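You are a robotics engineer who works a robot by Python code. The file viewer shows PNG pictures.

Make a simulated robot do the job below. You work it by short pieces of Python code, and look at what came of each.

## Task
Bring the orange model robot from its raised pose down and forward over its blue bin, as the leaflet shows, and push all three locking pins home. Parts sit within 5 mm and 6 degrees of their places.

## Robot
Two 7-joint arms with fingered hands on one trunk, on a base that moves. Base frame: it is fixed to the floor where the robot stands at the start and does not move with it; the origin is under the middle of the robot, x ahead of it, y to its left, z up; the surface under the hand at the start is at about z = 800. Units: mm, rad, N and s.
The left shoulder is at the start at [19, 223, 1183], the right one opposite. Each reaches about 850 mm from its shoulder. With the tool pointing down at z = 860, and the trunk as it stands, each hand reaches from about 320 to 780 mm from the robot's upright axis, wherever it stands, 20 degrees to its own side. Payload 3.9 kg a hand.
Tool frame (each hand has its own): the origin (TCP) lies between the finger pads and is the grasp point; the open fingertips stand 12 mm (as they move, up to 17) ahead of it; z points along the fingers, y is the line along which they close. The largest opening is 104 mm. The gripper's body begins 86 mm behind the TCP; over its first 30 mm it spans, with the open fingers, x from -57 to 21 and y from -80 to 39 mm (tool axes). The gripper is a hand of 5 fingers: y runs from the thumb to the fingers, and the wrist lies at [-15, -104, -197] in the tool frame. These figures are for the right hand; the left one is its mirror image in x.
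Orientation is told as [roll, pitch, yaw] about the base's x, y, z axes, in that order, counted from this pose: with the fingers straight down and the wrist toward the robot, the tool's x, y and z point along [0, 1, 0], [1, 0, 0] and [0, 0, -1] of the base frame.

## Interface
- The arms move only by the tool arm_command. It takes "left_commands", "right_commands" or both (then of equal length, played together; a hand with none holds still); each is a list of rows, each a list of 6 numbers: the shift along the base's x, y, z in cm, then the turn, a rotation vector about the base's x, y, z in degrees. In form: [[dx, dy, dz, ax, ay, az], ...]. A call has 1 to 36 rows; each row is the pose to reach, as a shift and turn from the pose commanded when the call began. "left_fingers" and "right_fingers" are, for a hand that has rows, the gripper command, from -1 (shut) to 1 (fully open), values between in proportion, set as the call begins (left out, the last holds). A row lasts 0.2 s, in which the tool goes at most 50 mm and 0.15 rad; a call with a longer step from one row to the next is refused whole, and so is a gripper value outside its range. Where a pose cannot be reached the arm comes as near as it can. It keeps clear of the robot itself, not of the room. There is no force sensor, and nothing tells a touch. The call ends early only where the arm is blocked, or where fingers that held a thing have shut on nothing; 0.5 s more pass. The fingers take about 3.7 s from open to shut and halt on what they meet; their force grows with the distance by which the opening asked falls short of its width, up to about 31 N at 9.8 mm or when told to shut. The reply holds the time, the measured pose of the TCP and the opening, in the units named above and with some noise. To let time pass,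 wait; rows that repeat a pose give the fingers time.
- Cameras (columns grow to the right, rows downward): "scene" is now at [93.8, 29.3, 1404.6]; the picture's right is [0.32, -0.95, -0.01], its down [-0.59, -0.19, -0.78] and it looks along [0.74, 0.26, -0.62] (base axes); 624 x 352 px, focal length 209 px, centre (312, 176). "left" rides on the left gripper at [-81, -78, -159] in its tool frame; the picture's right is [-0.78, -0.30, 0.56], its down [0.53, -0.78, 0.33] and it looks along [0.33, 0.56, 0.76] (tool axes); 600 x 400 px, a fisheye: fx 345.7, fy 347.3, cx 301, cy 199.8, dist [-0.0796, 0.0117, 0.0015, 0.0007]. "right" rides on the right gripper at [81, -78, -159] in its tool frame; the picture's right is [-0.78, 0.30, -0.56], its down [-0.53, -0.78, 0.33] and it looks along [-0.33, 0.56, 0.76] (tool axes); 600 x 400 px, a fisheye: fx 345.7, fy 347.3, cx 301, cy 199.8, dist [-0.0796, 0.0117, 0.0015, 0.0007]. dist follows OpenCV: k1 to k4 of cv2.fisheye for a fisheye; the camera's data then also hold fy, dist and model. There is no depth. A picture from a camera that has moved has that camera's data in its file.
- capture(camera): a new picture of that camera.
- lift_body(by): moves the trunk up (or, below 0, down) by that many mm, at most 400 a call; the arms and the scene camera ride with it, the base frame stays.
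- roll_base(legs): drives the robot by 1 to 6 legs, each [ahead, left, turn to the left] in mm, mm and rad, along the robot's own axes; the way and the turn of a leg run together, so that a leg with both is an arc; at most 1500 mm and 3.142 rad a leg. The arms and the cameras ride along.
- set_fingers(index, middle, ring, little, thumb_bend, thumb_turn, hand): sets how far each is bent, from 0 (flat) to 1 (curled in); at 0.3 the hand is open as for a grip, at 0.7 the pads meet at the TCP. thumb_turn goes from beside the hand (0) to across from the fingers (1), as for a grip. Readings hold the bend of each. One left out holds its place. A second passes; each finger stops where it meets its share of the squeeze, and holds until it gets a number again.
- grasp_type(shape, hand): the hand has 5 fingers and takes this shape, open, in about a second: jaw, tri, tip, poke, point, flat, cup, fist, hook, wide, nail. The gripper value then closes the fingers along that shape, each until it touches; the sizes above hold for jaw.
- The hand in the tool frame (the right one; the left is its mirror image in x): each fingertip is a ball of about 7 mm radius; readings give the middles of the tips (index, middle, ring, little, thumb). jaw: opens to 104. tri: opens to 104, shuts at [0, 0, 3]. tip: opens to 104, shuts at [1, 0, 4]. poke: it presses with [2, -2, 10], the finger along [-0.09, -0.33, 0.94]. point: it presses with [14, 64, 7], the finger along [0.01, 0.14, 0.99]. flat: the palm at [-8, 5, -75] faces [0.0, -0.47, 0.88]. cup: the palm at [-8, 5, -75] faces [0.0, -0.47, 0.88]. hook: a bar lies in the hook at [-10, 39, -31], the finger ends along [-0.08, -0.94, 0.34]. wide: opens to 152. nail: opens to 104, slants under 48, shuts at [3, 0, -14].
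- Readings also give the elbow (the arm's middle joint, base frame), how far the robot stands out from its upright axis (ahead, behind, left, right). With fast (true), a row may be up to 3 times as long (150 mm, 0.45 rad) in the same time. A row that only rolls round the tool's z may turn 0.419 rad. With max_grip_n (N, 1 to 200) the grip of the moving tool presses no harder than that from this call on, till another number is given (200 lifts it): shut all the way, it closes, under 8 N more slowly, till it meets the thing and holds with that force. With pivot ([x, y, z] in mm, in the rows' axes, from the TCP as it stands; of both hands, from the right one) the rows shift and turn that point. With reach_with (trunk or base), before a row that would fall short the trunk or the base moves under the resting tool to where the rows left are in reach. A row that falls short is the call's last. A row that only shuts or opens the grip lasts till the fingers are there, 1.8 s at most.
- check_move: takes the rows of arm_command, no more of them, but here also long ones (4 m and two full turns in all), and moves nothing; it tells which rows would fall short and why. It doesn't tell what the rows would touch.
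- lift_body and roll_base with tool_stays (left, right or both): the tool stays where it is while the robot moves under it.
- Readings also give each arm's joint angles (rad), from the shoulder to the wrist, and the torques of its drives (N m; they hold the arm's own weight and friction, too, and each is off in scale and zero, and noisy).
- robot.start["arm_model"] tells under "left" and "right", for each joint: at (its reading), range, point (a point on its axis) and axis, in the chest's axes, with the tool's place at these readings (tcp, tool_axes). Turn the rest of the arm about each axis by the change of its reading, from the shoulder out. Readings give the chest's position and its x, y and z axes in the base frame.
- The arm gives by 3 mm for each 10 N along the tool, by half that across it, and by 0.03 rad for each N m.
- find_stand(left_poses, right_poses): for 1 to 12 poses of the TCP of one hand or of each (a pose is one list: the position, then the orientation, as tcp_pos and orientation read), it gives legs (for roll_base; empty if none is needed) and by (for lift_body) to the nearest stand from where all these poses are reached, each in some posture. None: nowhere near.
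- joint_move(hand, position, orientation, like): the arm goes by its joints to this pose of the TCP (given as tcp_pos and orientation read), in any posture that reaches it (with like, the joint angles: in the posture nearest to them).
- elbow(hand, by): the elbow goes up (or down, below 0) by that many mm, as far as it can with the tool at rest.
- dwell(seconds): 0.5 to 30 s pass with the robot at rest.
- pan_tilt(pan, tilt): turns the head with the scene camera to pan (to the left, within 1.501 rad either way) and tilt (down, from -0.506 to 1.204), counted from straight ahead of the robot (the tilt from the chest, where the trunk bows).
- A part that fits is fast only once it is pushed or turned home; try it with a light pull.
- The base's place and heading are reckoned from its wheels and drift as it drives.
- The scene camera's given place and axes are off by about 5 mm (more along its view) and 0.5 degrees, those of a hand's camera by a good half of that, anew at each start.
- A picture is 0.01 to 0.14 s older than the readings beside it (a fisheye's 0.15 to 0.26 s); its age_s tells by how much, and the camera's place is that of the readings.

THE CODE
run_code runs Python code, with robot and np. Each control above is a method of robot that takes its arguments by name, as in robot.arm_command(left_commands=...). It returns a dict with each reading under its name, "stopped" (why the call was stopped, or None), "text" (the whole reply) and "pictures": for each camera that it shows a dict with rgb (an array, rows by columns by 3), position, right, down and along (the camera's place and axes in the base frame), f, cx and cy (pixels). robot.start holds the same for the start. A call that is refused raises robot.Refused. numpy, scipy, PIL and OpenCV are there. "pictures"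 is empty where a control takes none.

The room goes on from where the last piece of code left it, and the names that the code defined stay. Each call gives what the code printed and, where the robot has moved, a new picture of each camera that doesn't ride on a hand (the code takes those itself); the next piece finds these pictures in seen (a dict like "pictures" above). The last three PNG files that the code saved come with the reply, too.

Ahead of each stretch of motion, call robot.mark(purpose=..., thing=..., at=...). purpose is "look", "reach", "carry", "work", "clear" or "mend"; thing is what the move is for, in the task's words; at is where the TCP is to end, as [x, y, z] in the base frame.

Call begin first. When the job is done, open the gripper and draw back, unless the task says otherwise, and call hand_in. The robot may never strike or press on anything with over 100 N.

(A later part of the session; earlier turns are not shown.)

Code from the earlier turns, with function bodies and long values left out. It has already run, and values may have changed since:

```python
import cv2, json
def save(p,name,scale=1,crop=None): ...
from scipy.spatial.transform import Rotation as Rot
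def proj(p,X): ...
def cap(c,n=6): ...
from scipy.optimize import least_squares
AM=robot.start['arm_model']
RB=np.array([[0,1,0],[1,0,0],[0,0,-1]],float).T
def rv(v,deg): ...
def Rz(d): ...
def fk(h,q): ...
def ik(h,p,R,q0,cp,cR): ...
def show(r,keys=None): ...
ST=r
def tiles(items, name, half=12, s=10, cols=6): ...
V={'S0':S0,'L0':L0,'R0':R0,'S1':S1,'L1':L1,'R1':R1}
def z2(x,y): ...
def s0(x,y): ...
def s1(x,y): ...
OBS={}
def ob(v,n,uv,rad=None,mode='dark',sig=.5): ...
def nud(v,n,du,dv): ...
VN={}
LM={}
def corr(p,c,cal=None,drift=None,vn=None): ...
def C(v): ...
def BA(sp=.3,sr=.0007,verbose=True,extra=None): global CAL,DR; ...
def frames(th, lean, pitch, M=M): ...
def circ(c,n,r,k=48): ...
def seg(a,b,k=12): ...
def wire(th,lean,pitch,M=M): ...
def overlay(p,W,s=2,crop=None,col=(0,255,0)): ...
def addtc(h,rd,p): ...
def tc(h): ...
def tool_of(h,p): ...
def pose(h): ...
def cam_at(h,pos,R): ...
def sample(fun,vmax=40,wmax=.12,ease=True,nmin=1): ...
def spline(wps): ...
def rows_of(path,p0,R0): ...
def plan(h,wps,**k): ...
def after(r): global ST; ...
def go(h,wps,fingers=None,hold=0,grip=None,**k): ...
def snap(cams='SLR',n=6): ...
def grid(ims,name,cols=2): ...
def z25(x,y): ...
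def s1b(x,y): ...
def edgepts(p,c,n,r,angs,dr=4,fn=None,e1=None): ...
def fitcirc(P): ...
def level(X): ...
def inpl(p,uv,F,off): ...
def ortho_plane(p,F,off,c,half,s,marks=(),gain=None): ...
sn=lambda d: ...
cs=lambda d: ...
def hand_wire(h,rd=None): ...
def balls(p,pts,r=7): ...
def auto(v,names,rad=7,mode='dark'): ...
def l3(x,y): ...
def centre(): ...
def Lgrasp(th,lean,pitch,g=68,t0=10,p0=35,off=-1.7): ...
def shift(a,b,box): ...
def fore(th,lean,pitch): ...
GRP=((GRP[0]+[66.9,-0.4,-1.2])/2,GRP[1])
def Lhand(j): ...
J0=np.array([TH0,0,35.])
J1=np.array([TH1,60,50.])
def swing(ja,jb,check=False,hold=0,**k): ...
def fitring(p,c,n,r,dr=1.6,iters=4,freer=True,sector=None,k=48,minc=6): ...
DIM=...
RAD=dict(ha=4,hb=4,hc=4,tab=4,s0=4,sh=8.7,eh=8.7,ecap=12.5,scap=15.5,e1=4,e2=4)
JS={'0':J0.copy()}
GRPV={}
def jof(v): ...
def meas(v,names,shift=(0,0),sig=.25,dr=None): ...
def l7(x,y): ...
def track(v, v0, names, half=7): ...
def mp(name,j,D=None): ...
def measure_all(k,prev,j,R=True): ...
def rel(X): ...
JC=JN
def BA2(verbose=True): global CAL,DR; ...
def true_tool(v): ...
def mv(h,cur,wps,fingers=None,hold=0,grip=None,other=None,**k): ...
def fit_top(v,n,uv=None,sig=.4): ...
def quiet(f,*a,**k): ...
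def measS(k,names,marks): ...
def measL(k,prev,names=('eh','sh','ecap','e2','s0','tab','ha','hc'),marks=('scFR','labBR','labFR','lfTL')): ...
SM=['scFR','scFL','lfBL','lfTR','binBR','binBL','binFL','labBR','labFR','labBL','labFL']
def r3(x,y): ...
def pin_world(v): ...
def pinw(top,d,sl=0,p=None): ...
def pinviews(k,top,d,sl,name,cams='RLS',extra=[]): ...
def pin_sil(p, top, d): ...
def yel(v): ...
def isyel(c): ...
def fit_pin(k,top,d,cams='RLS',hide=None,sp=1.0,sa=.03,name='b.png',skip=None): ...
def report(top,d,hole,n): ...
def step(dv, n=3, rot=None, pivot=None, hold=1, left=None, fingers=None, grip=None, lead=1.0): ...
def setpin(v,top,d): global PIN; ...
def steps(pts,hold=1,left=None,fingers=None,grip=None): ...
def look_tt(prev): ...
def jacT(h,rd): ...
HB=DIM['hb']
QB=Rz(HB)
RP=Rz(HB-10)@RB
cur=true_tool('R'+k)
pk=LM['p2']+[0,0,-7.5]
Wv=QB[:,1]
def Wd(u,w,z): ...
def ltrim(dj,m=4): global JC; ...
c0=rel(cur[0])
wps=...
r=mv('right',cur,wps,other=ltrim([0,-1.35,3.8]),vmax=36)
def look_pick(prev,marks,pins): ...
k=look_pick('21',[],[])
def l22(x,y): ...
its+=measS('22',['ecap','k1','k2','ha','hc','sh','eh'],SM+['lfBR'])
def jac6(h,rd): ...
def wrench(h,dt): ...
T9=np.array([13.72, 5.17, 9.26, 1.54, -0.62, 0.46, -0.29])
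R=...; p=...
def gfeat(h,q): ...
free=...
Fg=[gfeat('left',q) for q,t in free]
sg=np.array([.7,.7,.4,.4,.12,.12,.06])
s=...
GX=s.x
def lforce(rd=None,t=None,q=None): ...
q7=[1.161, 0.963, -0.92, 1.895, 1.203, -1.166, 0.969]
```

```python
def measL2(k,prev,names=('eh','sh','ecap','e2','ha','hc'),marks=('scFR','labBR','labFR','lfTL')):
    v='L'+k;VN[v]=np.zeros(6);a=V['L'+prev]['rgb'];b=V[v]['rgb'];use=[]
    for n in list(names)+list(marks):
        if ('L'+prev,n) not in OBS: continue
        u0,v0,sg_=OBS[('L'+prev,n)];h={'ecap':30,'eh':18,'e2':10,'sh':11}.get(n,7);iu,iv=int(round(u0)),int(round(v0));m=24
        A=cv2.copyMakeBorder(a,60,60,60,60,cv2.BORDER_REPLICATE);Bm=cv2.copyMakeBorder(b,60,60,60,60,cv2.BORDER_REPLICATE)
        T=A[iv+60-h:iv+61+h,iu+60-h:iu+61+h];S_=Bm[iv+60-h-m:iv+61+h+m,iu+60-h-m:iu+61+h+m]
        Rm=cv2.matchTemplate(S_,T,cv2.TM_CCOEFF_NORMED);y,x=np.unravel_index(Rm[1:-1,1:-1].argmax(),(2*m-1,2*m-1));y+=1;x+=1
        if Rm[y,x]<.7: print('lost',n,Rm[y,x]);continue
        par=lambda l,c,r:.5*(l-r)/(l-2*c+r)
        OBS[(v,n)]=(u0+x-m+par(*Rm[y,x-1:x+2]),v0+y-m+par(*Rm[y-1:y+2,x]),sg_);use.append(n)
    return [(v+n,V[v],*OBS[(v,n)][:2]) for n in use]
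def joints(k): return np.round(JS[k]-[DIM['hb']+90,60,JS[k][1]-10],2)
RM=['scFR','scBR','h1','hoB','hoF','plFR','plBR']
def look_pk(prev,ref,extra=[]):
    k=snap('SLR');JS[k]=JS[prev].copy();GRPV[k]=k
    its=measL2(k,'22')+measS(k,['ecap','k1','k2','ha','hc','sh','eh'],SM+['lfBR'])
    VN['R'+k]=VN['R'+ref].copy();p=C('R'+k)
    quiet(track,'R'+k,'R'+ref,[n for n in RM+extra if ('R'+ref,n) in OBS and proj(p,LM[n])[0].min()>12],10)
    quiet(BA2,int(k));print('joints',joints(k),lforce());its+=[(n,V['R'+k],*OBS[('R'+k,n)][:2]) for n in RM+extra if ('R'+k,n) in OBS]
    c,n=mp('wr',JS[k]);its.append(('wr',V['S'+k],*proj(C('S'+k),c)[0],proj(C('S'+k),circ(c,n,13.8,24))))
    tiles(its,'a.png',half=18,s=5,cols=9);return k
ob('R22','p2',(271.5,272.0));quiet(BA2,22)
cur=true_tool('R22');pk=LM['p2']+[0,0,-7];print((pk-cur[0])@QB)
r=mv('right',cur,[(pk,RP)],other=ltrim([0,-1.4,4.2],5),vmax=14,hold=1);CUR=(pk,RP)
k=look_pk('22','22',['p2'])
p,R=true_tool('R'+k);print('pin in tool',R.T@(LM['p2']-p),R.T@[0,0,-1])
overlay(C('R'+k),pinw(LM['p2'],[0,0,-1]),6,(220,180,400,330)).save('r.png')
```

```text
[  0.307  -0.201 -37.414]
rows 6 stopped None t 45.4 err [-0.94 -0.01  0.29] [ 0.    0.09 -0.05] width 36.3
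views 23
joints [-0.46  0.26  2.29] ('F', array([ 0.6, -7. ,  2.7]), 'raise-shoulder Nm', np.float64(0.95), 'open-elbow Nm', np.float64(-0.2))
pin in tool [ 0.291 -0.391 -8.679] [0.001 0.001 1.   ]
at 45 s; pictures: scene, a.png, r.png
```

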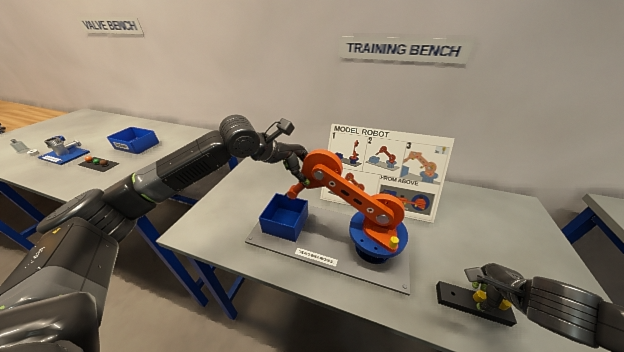

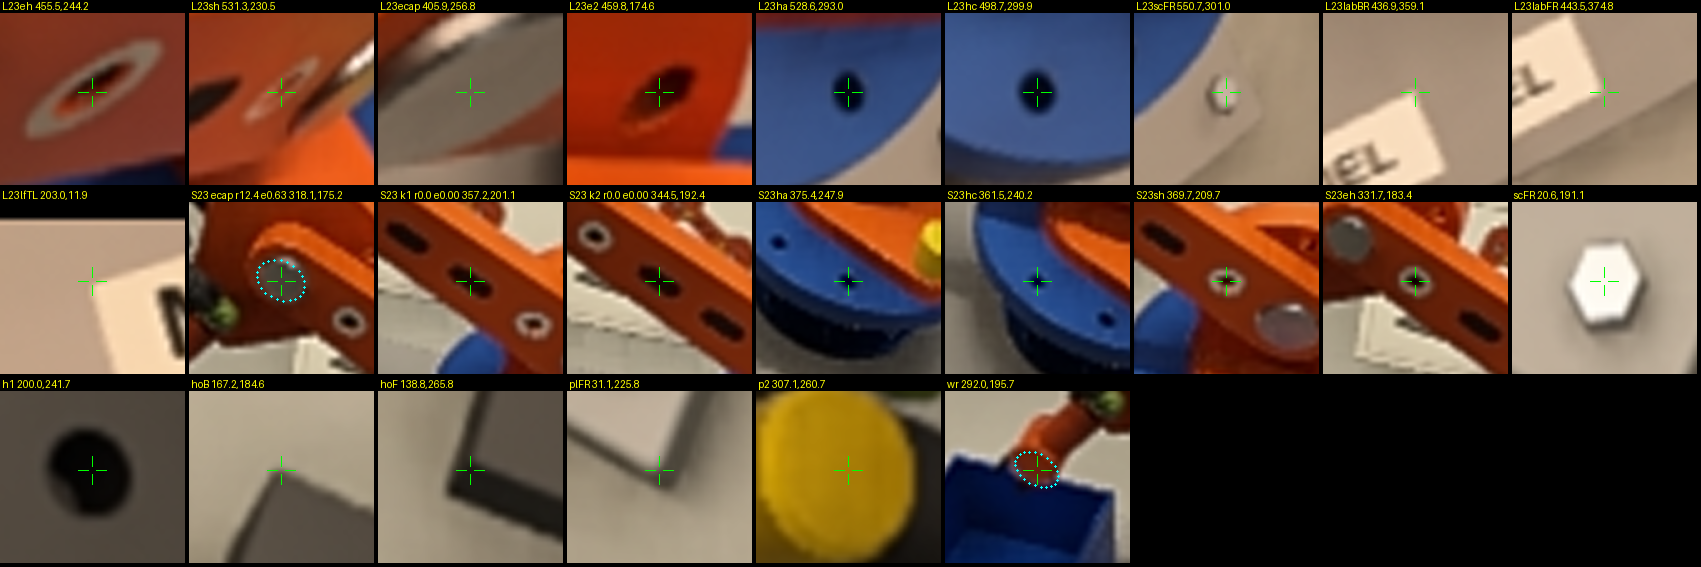

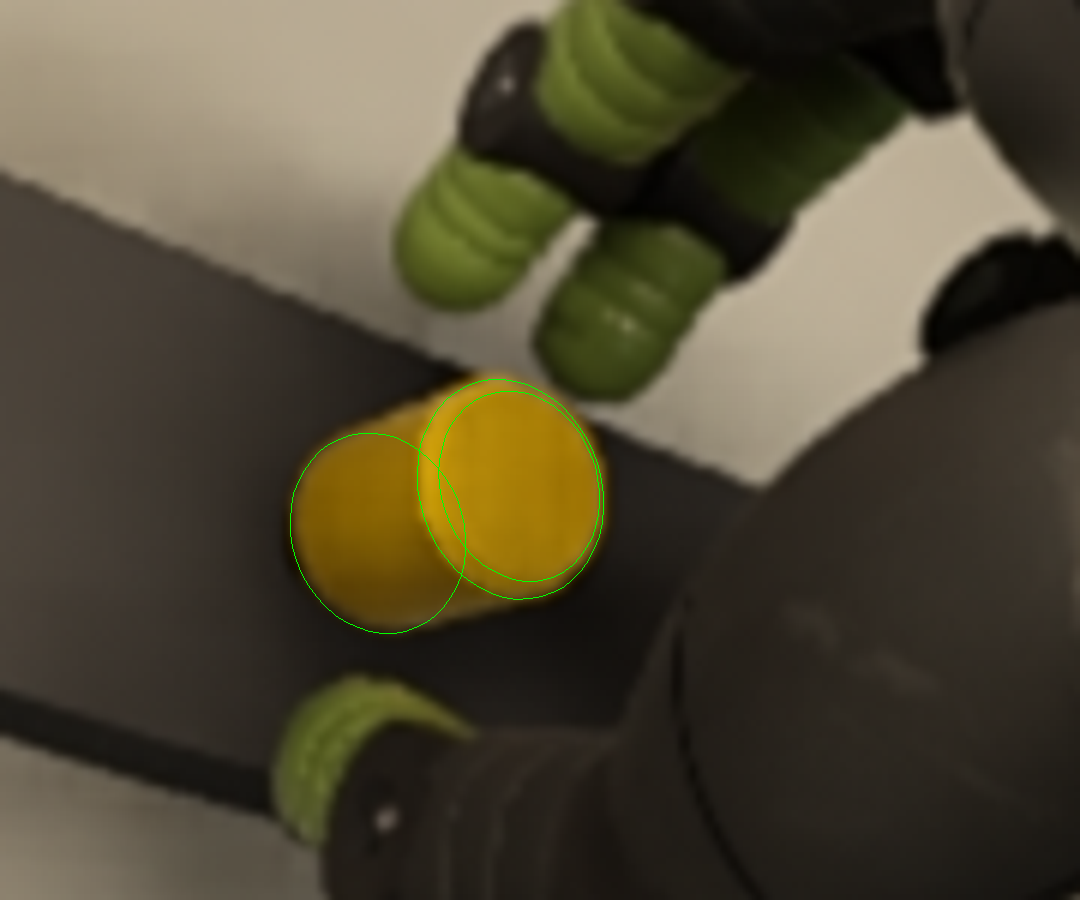

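```python
def lshift(dv,rot=(0,0,0),m=3):
    return lambda n:[[float(x) for x in np.r_[QB@np.array(dv,float)/10,QB@np.array(rot,float)]*min(1,(i+1)/min(m,n))] for i in range(n)]
r=steps([(-.2,.2,1.7)],hold=0,left=lshift((-.8,1.2,-.3)),fingers=-1,grip=18);show(r,['right_f','right_j','left_w'])
CUR=(true_tool('R23')[0]+[0,0,1.7],true_tool('R23')[1])
k=look_pk('23','23',['p2'])
p,R=true_tool('R'+k);print('pin in tool',R.T@(LM['p2']-p),R.T@[0,0,-1])
overlay(C('R'+k),pinw(LM['p2'],[0,0,-1]),6,(220,180,400,330)).save('r.png')
```

```text
stopped None t 46.1 moved [ 0.38 -0.93  1.16] width 21.6 tq [11.33, -1.14, 5.94, 1.49, -0.67, -0.05, -0.05] dtq [ 0.5   0.29  0.1  -0.16  0.07  0.05 -0.07]
stopped None
left_width 12.4
right_fingertips [[8.8, 16.8, 4.0], [-9.7, 17.2, 4.0], [-24.7, -7.0, -55.3], [-36.9, -7.4, -60.7], [-0.4, -19.4, 3.0]]
right_joint angles [1.679, 1.121, -2.128, 2.129, 0.602, -1.035, 1.585]
right_joint torques [11.33, -1.14, 5.94, 1.49, -0.67, -0.05, -0.05]
views 24
joints [ 0.1  -0.22  2.98] ('F', array([-0.3, -5.9,  3.6]), 'raise-shoulder Nm', np.float64(1.09), 'open-elbow Nm', np.float64(-0.12))
pin in tool [ 0.001 -0.395 -7.193] [0.001 0.003 1.   ]
at 46 s; pictures: scene, a.png, r.png
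```

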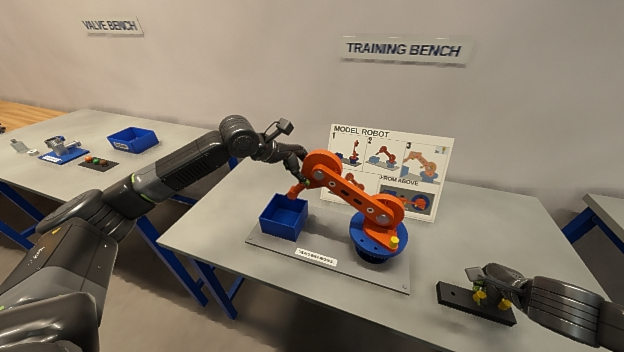

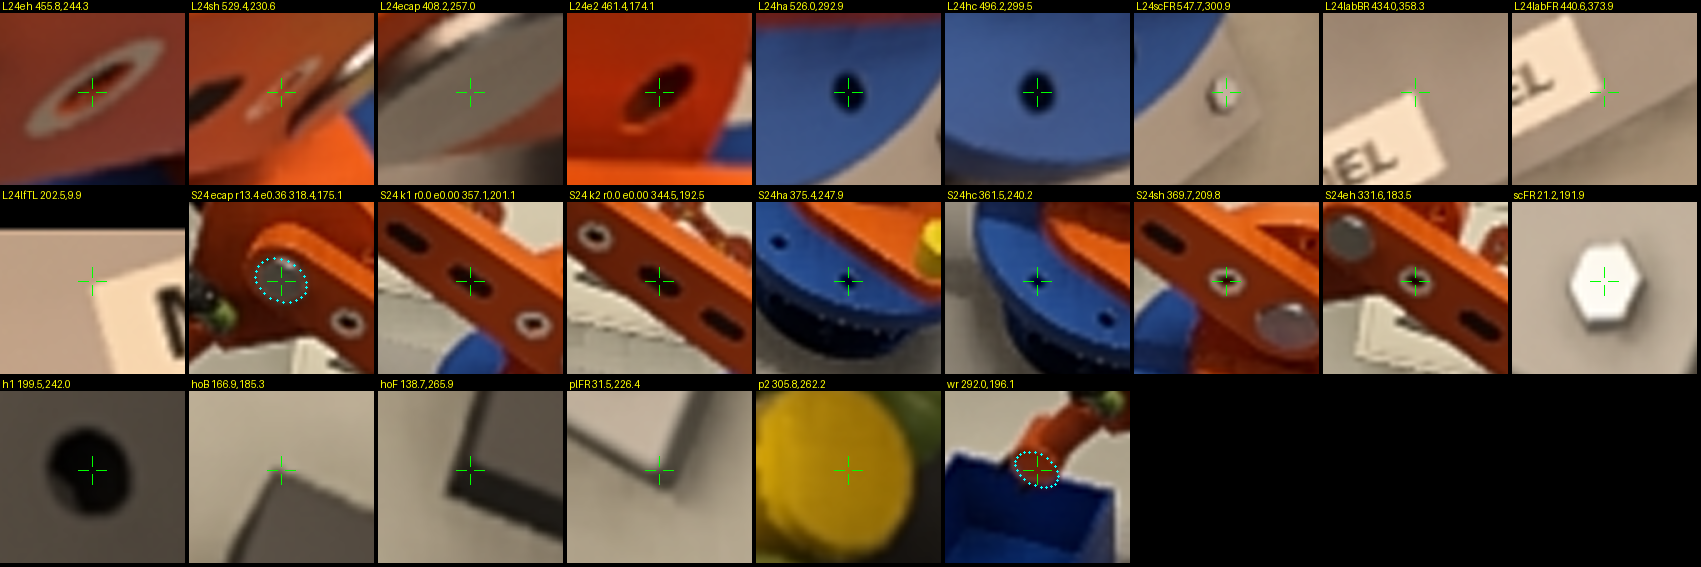

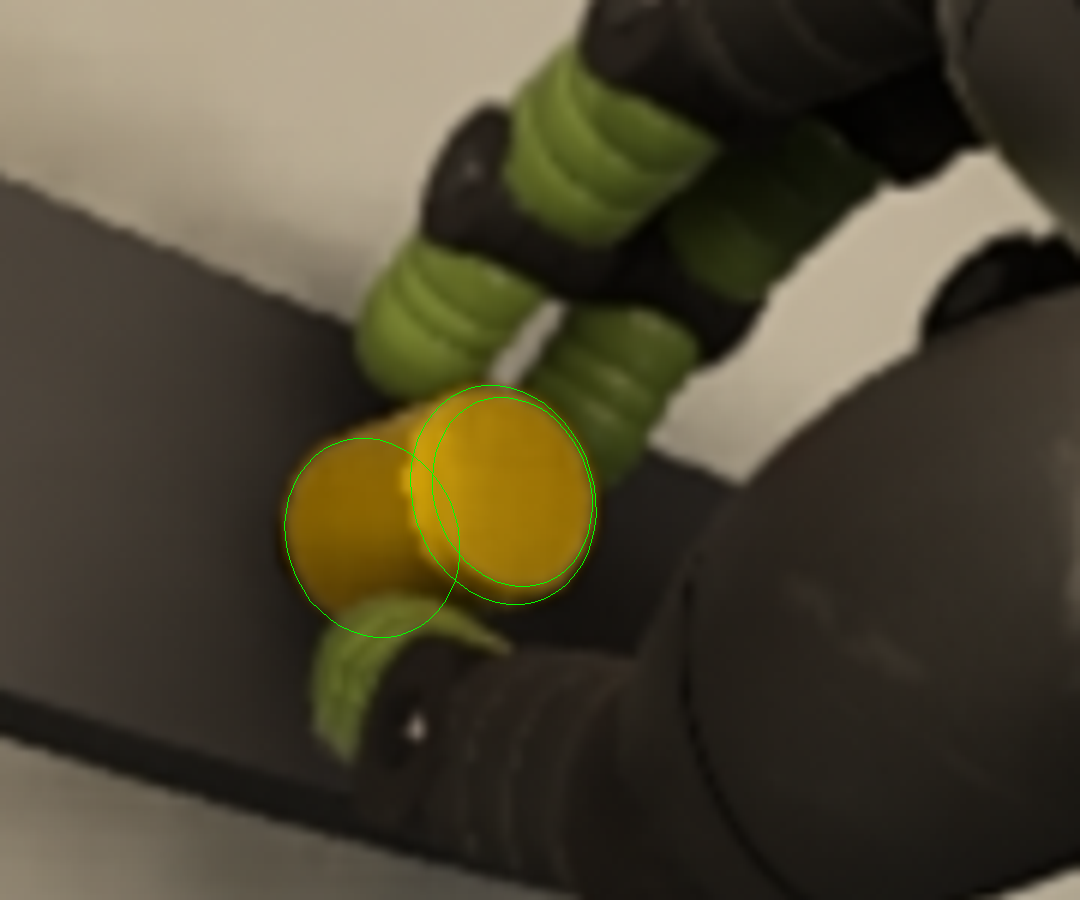

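```python
def Rh(phi,yaw=0,roll=0): return QB@Rz(yaw)@rv([1,0,0],roll)@rv([0,1,0],-phi)@RB
sh=mp('sh',[DIM['hb']+90,60,50])[0];s_=rel(sh);print(s_)
cur=true_tool('R24');c0=rel(cur[0]);print(c0)
wps=[(cur[0]+[0,0,22],cur[1]),(cur[0]+[0,0,42],cur[1]),(Wd(-92,-170,965),Rh(6,-12)),(Wd(-104,-60,1003),Rh(24,-14)),(Wd(-100,18,1002),Rh(58,-8)),(Wd(-96,s_[1],s_[2]),Rh(90))]
path=sample(spline([cur]+wps),vmax=32,wmax=.12);rows=rows_of(path,*cur)
print(len(rows),robot.check_move(right_commands=rows)['text'])
q=np.array(ST['right_joint angles']);cp=np.array(ST['chest position']);cR=np.array(ST['chest axes']).T
for p,R in path:
    q,e,pts=ik('right',p,R,q,cp,cR);print(np.round(rel(p)),'tip',np.round(rel(p+51*R[:,2])),np.round(q,2),round(e,1),'wrist',np.round(rel(pts[5])),'elb',np.round(rel(pts[3])))
save(cap('right'),'r.png',6,(220,180,400,330))
```

```text
[ -27.525   34.689 1001.116]
[ -79.321 -259.488  854.413]
21 right hand would fall short: row 15, 16, 17, 18, 19, 20, 21 (row 15: the arm would meet the robot's body; short by 5.0 mm and 0.07 rad; another posture of the arm reaches the last pose; with reach_with the robot looks for a place from which the rows are in reach)
right fingertips at the last pose, as now bent (base frame): [[597.0, 293.0, 1013.0], [591.0, 276.0, 1013.0], [529.0, 279.0, 994.0], [521.0, 270.0, 993.0], [592.0, 285.0, 984.0]]
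[ -79. -259.  865.] tip [ -79. -260.  814.] [ 1.4   1.17 -1.76  2.14  0.63 -1.13  1.43] 0.0 wrist [-184. -256. 1063.] elb [-353. -493. 1149.]
[ -79. -259.  888.] tip [ -79. -260.  837.] [ 1.3   1.19 -1.57  2.17  0.69 -1.2   1.35] 0.0 wrist [-184. -256. 1086.] elb [-361. -496. 1141.]
[ -81. -251.  917.] tip [ -80. -251.  866.] [ 1.29  1.19 -1.46  2.21  0.74 -1.29  1.32] 0.0 wrist [-187. -247. 1114.] elb [-359. -495. 1141.]
[ -84. -227.  936.] tip [ -83. -227.  885.] [ 1.31  1.13 -1.43  2.26  0.73 -1.4   1.38] 0.0 wrist [-196. -221. 1130.] elb [-342. -486. 1140.]
[ -88. -200.  951.] tip [ -85. -200.  900.] [ 1.38  1.05 -1.47  2.3   0.72 -1.5   1.48] 0.0 wrist [-205. -191. 1141.] elb [-318. -473. 1144.]
[ -92. -172.  964.] tip [ -87. -173.  913.] [ 1.47  0.96 -1.55  2.34  0.71 -1.58  1.6 ] 0.0 wrist [-216. -161. 1150.] elb [-291. -455. 1156.]
[ -95. -144.  977.] tip [ -88. -146.  927.] [ 1.59  0.85 -1.66  2.36  0.7  -1.65  1.74] 0.0 wrist [-229. -130. 1156.] elb [-263. -430. 1177.]
[ -99. -116.  989.] tip [ -88. -118.  939.] [ 1.71  0.71 -1.79  2.38  0.7  -1.72  1.91] 0.0 wrist [-244.  -97. 1157.] elb [-234. -396. 1207.]
[-102.  -87.  998.] tip [-87. -90. 950.] [ 1.83  0.53 -1.91  2.38  0.72 -1.77  2.1 ] 0.0 wrist [-261.  -63. 1153.] elb [-210. -348. 1242.]
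[-104.  -58. 1003.] tip [-84. -63. 957.] [ 1.92  0.34 -2.02  2.36  0.73 -1.84  2.3 ] 0.0 wrist [-279.  -30. 1139.] elb [-193. -289. 1272.]
[-104.  -37. 1003.] tip [-78. -43. 959.] [ 1.96  0.17 -2.11  2.33  0.71 -1.9   2.44] 0.0 wrist [-294.   -7. 1118.] elb [-186. -236. 1284.]
[-103.  -18. 1003.] tip [-73. -25. 962.] [ 1.95  0.04 -2.17  2.29  0.67 -1.98  2.53] 0.0 wrist [-305.   11. 1095.] elb [-184. -194. 1283.]
[-102.   -3. 1002.] tip [-68. -10. 966.] [ 2.02 -0.14 -2.29  2.25  0.72 -1.99  2.7 ] 0.0 wrist [-314.   23. 1071.] elb [-197. -137. 1301.]
[-101.    9. 1002.] tip [-62.   2. 970.] [ 2.08 -0.32 -2.39  2.21  0.79 -1.99  2.85] 0.0 wrist [-319.   31. 1047.] elb [-217.  -82. 1308.]
[-100.   17. 1002.] tip [-58.  11. 974.] [ 2.09 -0.38 -2.45  2.18  0.77 -1.99  2.9 ] 11.5 wrist [-316.   30. 1035.] elb [-225.  -64. 1308.]
[ -99.   23. 1002.] tip [-54.  17. 979.] [ 2.09 -0.38 -2.49  2.17  0.69 -1.99  2.89] 29.5 wrist [-309.   24. 1030.] elb [-225.  -64. 1308.]
[ -98.   27. 1002.] tip [-50.  23. 984.] [ 2.09 -0.38 -2.52  2.16  0.62 -1.99  2.89] 47.2 wrist [-300.   19. 1025.] elb [-224.  -65. 1306.]
[ -97.   31. 1001.] tip [-48.  28. 990.] [ 2.09 -0.38 -2.55  2.15  0.56 -1.99  2.87] 64.8 wrist [-293.   17. 1023.] elb [-223.  -65. 1306.]
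[ -96.   34. 1001.] tip [-46.  32. 995.] [ 2.09 -0.38 -2.55  2.13  0.52 -1.99  2.84] 83.0 wrist [-288.   20. 1024.] elb [-224.  -65. 1307.]
[ -96.   35. 1001.] tip [-45.  34. 999.] [ 2.09 -0.38 -2.55  2.12  0.5  -1.99  2.82] 97.0 wrist [-285.   22. 1025.] elb [-225.  -65. 1308.]
[ -96.   35. 1001.] tip [ -45.   35. 1001.] [ 2.1  -0.38 -2.55  2.11  0.49 -1.99  2.81] 103.7 wrist [-284.   23. 1025.] elb [-225.  -65. 1309.]
at 46 s; pictures: scene, r.png
```

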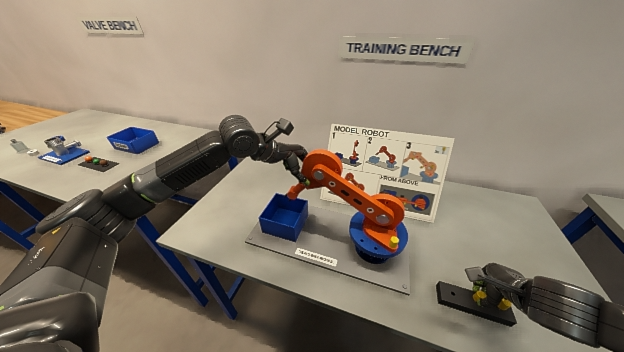

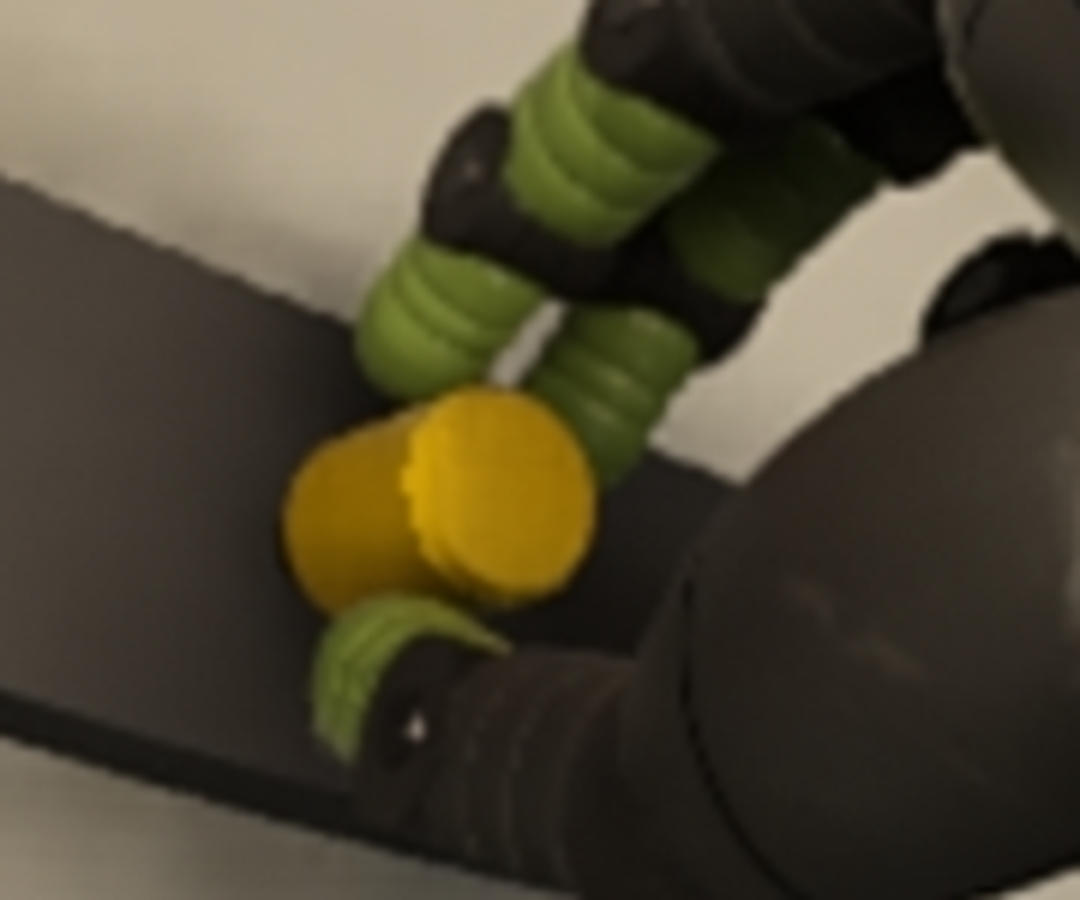

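```python
def trypath(cur,wps,pr=False):
    path=sample(spline([cur]+wps),vmax=36,wmax=.13);rows=rows_of(path,*cur)
    print(len(rows),robot.check_move(right_commands=rows)['text'].split('\n')[0])
    q=np.array(ST['right_joint angles']);cp=np.array(ST['chest position']);cR=np.array(ST['chest axes']).T;mx=0
    for p,R in path:
        q,e,pts=ik('right',p,R,q,cp,cR);mx=max(mx,q[3])
        if pr: print(np.round(rel(p)),'tip',np.round(rel(p+51*R[:,2])),np.round(q,2),round(e,1),'wrist',np.round(rel(pts[5])),'elb',np.round(rel(pts[3])),'cam',np.round(rel(p+R@[81,-78,-159])))
    print('   my ik end',np.round(q,2),round(e,1),'max j4',round(mx,2),'elbow',np.round(rel(pts[3])))
up=[(cur[0]+[0,0,22],cur[1]),(cur[0]+[0,0,40],cur[1])]
cands={}
for yaw in (15,30):
  for roll in (0,-15,-30):
    cands[(yaw,roll)]=up+[(Wd(-84,-218,915),Rh(22,yaw*.4-4,roll*.1)),(Wd(-92,-145,943),Rh(52,yaw,roll*.3)),(Wd(-103,-62,984),Rh(77,yaw*.85,roll*.7)),(Wd(-96,s_[1],s_[2]),Rh(90,0,roll))]
    print(yaw,roll);trypath(cur,cands[(yaw,roll)])
```

```text
15 0
17 every row is in reach
   my ik end [ 0.3   0.25 -1.18  1.84 -1.86 -1.21  1.67] 0.0 max j4 2.4 elbow [-403. -262.  874.]
15 -15
18 every row is in reach
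   my ik end [ 0.33  0.34 -1.19  1.92 -1.81 -1.07  1.45] 0.0 max j4 2.4 elbow [-397. -291.  883.]
15 -30
18 every row is in reach
   my ik end [ 0.33  0.41 -1.18  2.01 -1.71 -0.91  1.2 ] 0.0 max j4 2.41 elbow [-397. -314.  891.]
30 0
20 every row is in reach
   my ik end [-0.02  0.04 -0.8   1.84  0.87  0.84 -1.24] 0.0 max j4 2.36 elbow [-500. -197.  854.]
30 -15
20 every row is in reach
   my ik end [ 0.32  0.34 -1.18  1.92 -1.81 -1.07  1.45] 0.0 max j4 2.36 elbow [-399. -290.  882.]
30 -30
20 every row is in reach
   my ik end [ 0.32  0.41 -1.16  2.01 -1.72 -0.9   1.2 ] 0.0 max j4 2.37 elbow [-399. -313.  889.]
at 46 s; pictures: scene
```

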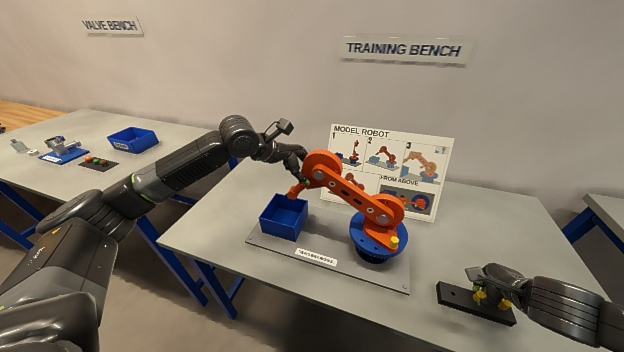

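```python
r=after(robot.arm_command(right_commands=[[0]*6],right_fingers=-1,max_grip_n=18));show(r,['time','right_f','right_w','left_w'])
wps=cands[(15,-15)];RI=wps[-1][1]
trypath(cur,wps+[(Wd(-35,s_[1],s_[2]),RI)],True)
k=look_pk('24','23',['p2'])
p,R=true_tool('R'+k);print('pin in tool',R.T@(LM['p2']-p),R.T@[0,0,-1])
overlay(C('R'+k),pinw(LM['p2'],[0,0,-1]),6,(220,180,400,330)).save('r.png')
```

```text
stopped None
time 47.2
left_width 13.5
right_width 11.5
right_fingertips [[8.6, 11.3, 4.4], [-9.8, 11.1, 2.7], [-25.4, -6.7, -61.4], [-36.0, -6.9, -65.8], [-0.8, -14.5, 2.3]]
19 every row is in reach
[ -79. -259.  867.] tip [ -79. -260.  816.] [ 1.41  1.17 -1.76  2.14  0.63 -1.13  1.43] 0.0 wrist [-184. -256. 1064.] elb [-353. -493. 1150.] cam [-142. -166. 1026.]
[ -79. -259.  894.] tip [ -79. -260.  843.] [ 1.32  1.2  -1.56  2.17  0.7  -1.21  1.34] 0.0 wrist [-184. -256. 1091.] elb [-362. -496. 1143.] cam [-142. -166. 1053.]
[ -81. -249.  906.] tip [ -75. -250.  855.] [ 1.2   1.22 -1.46  2.25  0.57 -1.21  1.34] 0.0 wrist [-205. -249. 1092.] elb [-371. -499. 1132.] cam [-164. -157. 1056.]
[ -82. -237.  910.] tip [ -71. -238.  860.] [ 1.07  1.23 -1.38  2.31  0.38 -1.19  1.36] 0.0 wrist [-226. -243. 1080.] elb [-381. -500. 1120.] cam [-188. -149. 1047.]
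[ -83. -225.  913.] tip [ -67. -225.  864.] [ 0.94  1.23 -1.31  2.36  0.19 -1.15  1.39] 0.0 wrist [-246. -237. 1066.] elb [-390. -501. 1107.] cam [-209. -142. 1036.]
[ -85. -211.  918.] tip [ -63. -211.  872.] [ 0.8   1.22 -1.25  2.39 -0.01 -1.11  1.41] 0.0 wrist [-262. -234. 1052.] elb [-399. -501. 1094.] cam [-228. -136. 1026.]
[ -86. -197.  923.] tip [ -60. -195.  880.] [ 0.67  1.22 -1.18  2.4  -0.2  -1.04  1.44] 0.0 wrist [-276. -232. 1037.] elb [-410. -500. 1082.] cam [-246. -132. 1015.]
[ -88. -182.  929.] tip [ -57. -178.  889.] [ 0.54  1.2  -1.12  2.4  -0.41 -0.97  1.49] 0.0 wrist [-286. -231. 1020.] elb [-420. -498. 1068.] cam [-260. -129. 1002.]
[ -90. -165.  935.] tip [ -54. -159.  899.] [ 0.42  1.16 -1.06  2.38 -0.62 -0.91  1.54] 0.0 wrist [-294. -226. 1003.] elb [-430. -493. 1050.] cam [-272. -122.  988.]
[ -92. -146.  943.] tip [ -53. -138.  911.] [ 0.31  1.09 -1.    2.36 -0.85 -0.88  1.58] 0.0 wrist [-301. -214.  984.] elb [-438. -481. 1023.] cam [-281. -110.  973.]
[ -95. -126.  953.] tip [ -52. -117.  927.] [ 0.22  0.99 -0.96  2.33 -1.07 -0.86  1.62] 0.0 wrist [-306. -197.  966.] elb [-447. -464.  994.] cam [-286.  -93.  960.]
[ -98. -105.  965.] tip [-52. -95. 945.] [ 0.17  0.89 -0.94  2.29 -1.28 -0.85  1.66] 0.0 wrist [-309. -178.  951.] elb [-452. -444.  968.] cam [-289.  -73.  948.]
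[-101.  -79.  978.] tip [-53. -70. 964.] [ 0.17  0.79 -0.97  2.24 -1.48 -0.86  1.68] 0.0 wrist [-308. -153.  937.] elb [-450. -421.  944.] cam [-289.  -48.  936.]
[-104.  -46.  988.] tip [-55. -38. 979.] [ 0.2   0.66 -1.03  2.17 -1.62 -0.89  1.62] 0.0 wrist [-308. -115.  926.] elb [-441. -387.  918.] cam [-285.  -10.  925.]
[-107.  -11.  995.] tip [-56.  -6. 990.] [ 0.23  0.51 -1.1   2.09 -1.72 -0.96  1.53] 0.0 wrist [-308.  -68.  916.] elb [-429. -345.  895.] cam [-279.   35.  915.]
[-104.   24. 1000.] tip [-53.  25. 999.] [ 0.28  0.38 -1.17  1.97 -1.81 -1.04  1.46] 0.0 wrist [-302.  -20.  906.] elb [-410. -302.  882.] cam [-265.   80.  907.]
[ -74.   39. 1001.] tip [ -23.   39. 1001.] [ 0.37  0.32 -1.18  1.86 -1.78 -1.06  1.48] 0.0 wrist [-271.   -3.  904.] elb [-383. -284.  886.] cam [-233.   97.  905.]
[ -47.   37. 1001.] tip [   4.   37. 1001.] [ 0.44  0.31 -1.17  1.8  -1.74 -1.06  1.52] 0.0 wrist [-244.   -4.  904.] elb [-364. -283.  893.] cam [-206.   95.  905.]
[ -35.   35. 1001.] tip [  16.   35. 1001.] [ 0.47  0.32 -1.18  1.78 -1.72 -1.06  1.54] 0.0 wrist [-232.   -7.  904.] elb [-355. -284.  898.] cam [-194.   93.  905.]
   my ik end [ 0.47  0.32 -1.18  1.78 -1.72 -1.06  1.54] 0.0 max j4 2.4 elbow [-355. -284.  898.]
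views 25
joints [ 0.19 -0.21  3.11] ('F', array([ 0.3, -5. ,  2.9]), 'raise-shoulder Nm', np.float64(0.89), 'open-elbow Nm', np.float64(-0.1))
pin in tool [ 0.032 -0.047 -7.023] [0.001 0.002 1.   ]
at 47 s; pictures: scene, a.png, r.png
```

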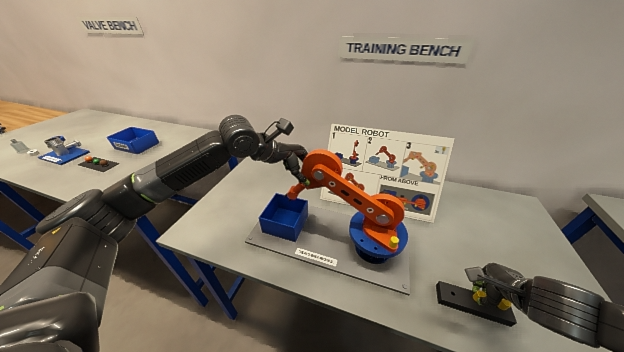

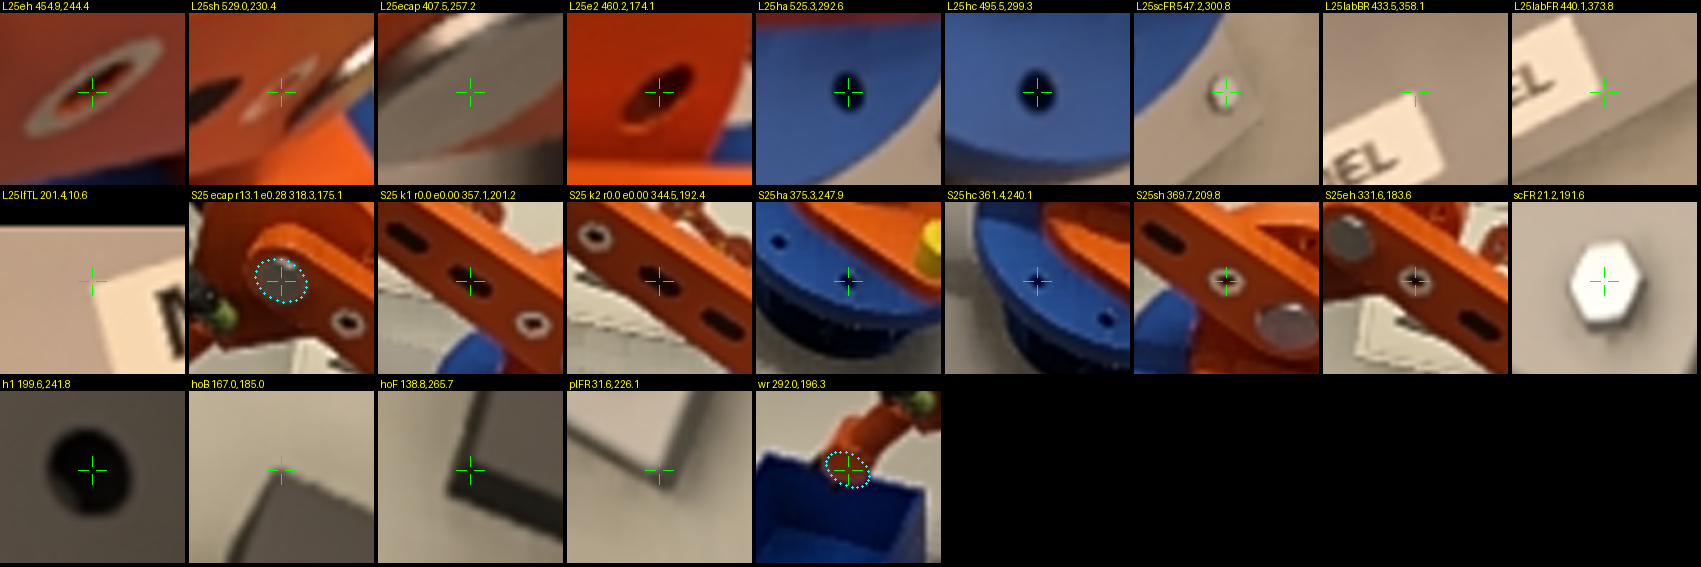

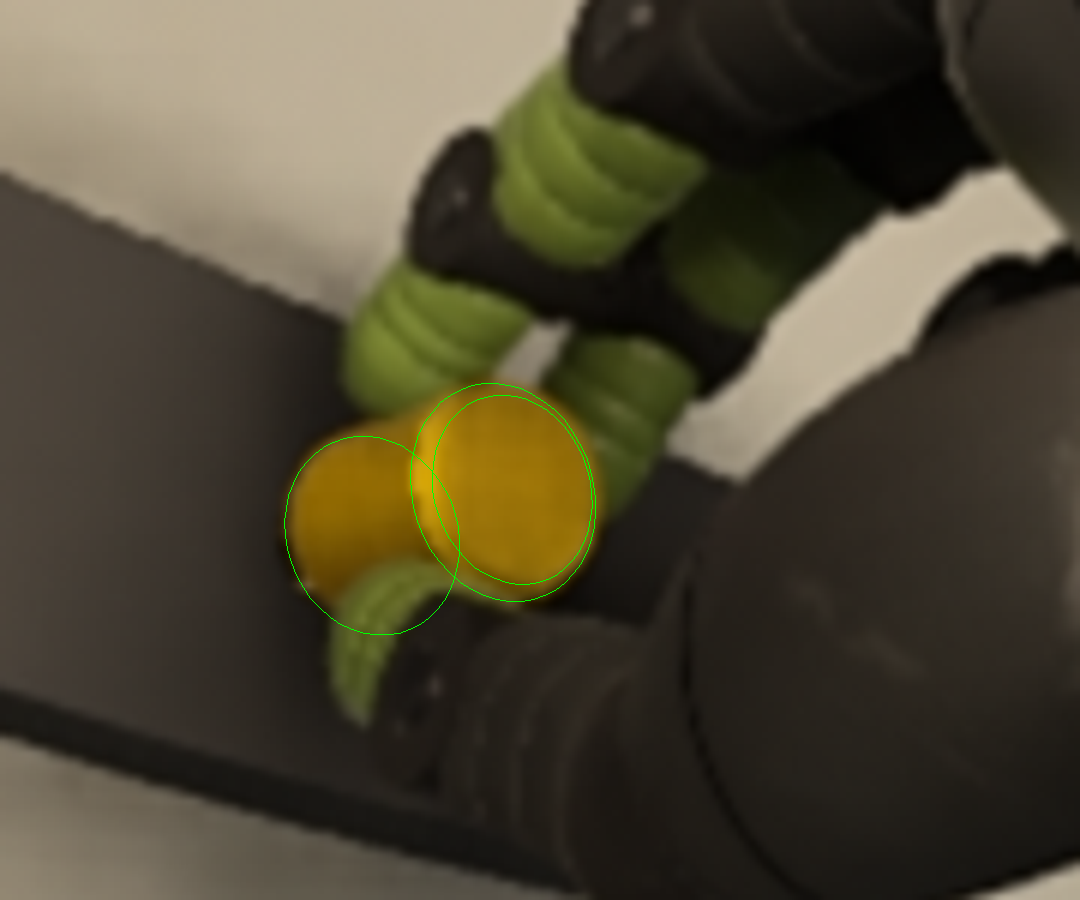

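```python
setpin('R25',LM['p2']+[0,0,.5],np.array([0,0,-1.]))
cur=true_tool('R25')
def carry(cur,mid,left=None):
    up=(cur[0]+[0,0,38],cur[1]);path=[(cur[0]+[0,0,h],cur[1]) for h in (6,20,38)]
    rest=sample(spline([up]+mid),vmax=36,wmax=.125,ease=False);a,b=rest[-2],rest[-1];f=spline([a,b]);path+=rest[:-1]+[f(.7),b,b]
    rows=rows_of(path,*cur);t=robot.check_move(right_commands=rows)['text'].split('\n')[0];print(len(rows),t);assert t.startswith('every')
    kw=dict(right_commands=rows)
    if left: kw['left_commands']=left(len(rows))
    r=after(robot.arm_command(**kw));p,R=pose('right');print(r['stopped'],r['time'],(p-b[0])@QB,np.degrees(Rot.from_matrix(R@b[1].T).as_rotvec())@QB,r['right_width']);return r
robot.mark(purpose='carry',thing='second locking pin',at=[round(float(x)) for x in sh-QB[:,0]*17])
mid=[(Wd(-84,-218,920),Rh(22,2,-1.5)),(Wd(-92,-145,952),Rh(52,15,-4.5)),(Wd(-103,-62,990),Rh(77,12.7,-10.5)),(Wd(-94,s_[1],s_[2]),RI)]
r=carry(cur,mid,lshift((0,.5,-.8)));show(r,['right_j','right_elb','chest p']);print(rel(r['right_elbow']))
k=snap('SLR')
save(V['R'+k],'r.png',2.5);save(V['L'+k],'l.png',5,(380,130,600,350));save(V['S'+k],'s.png',7,(280,140,450,290))
```

```text
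20 every row is in reach
None 51.5 [0.779 2.153 1.597] [ 0.42  -0.354  0.106] 10.2
stopped None
right_joint angles [0.956, 0.356, -1.892, 1.909, -1.395, -1.716, 1.449]
right_joint torques [12.01, -0.84, 4.85, 4.57, -0.88, -0.09, 0.05]
right_elbow [345.0, 15.3, 988.4]
chest position [166.0, 406.0, 1183.9]
[-249.877 -294.459  988.4  ]
views 26
at 52 s; pictures: scene, r.png, l.png, s.png
```

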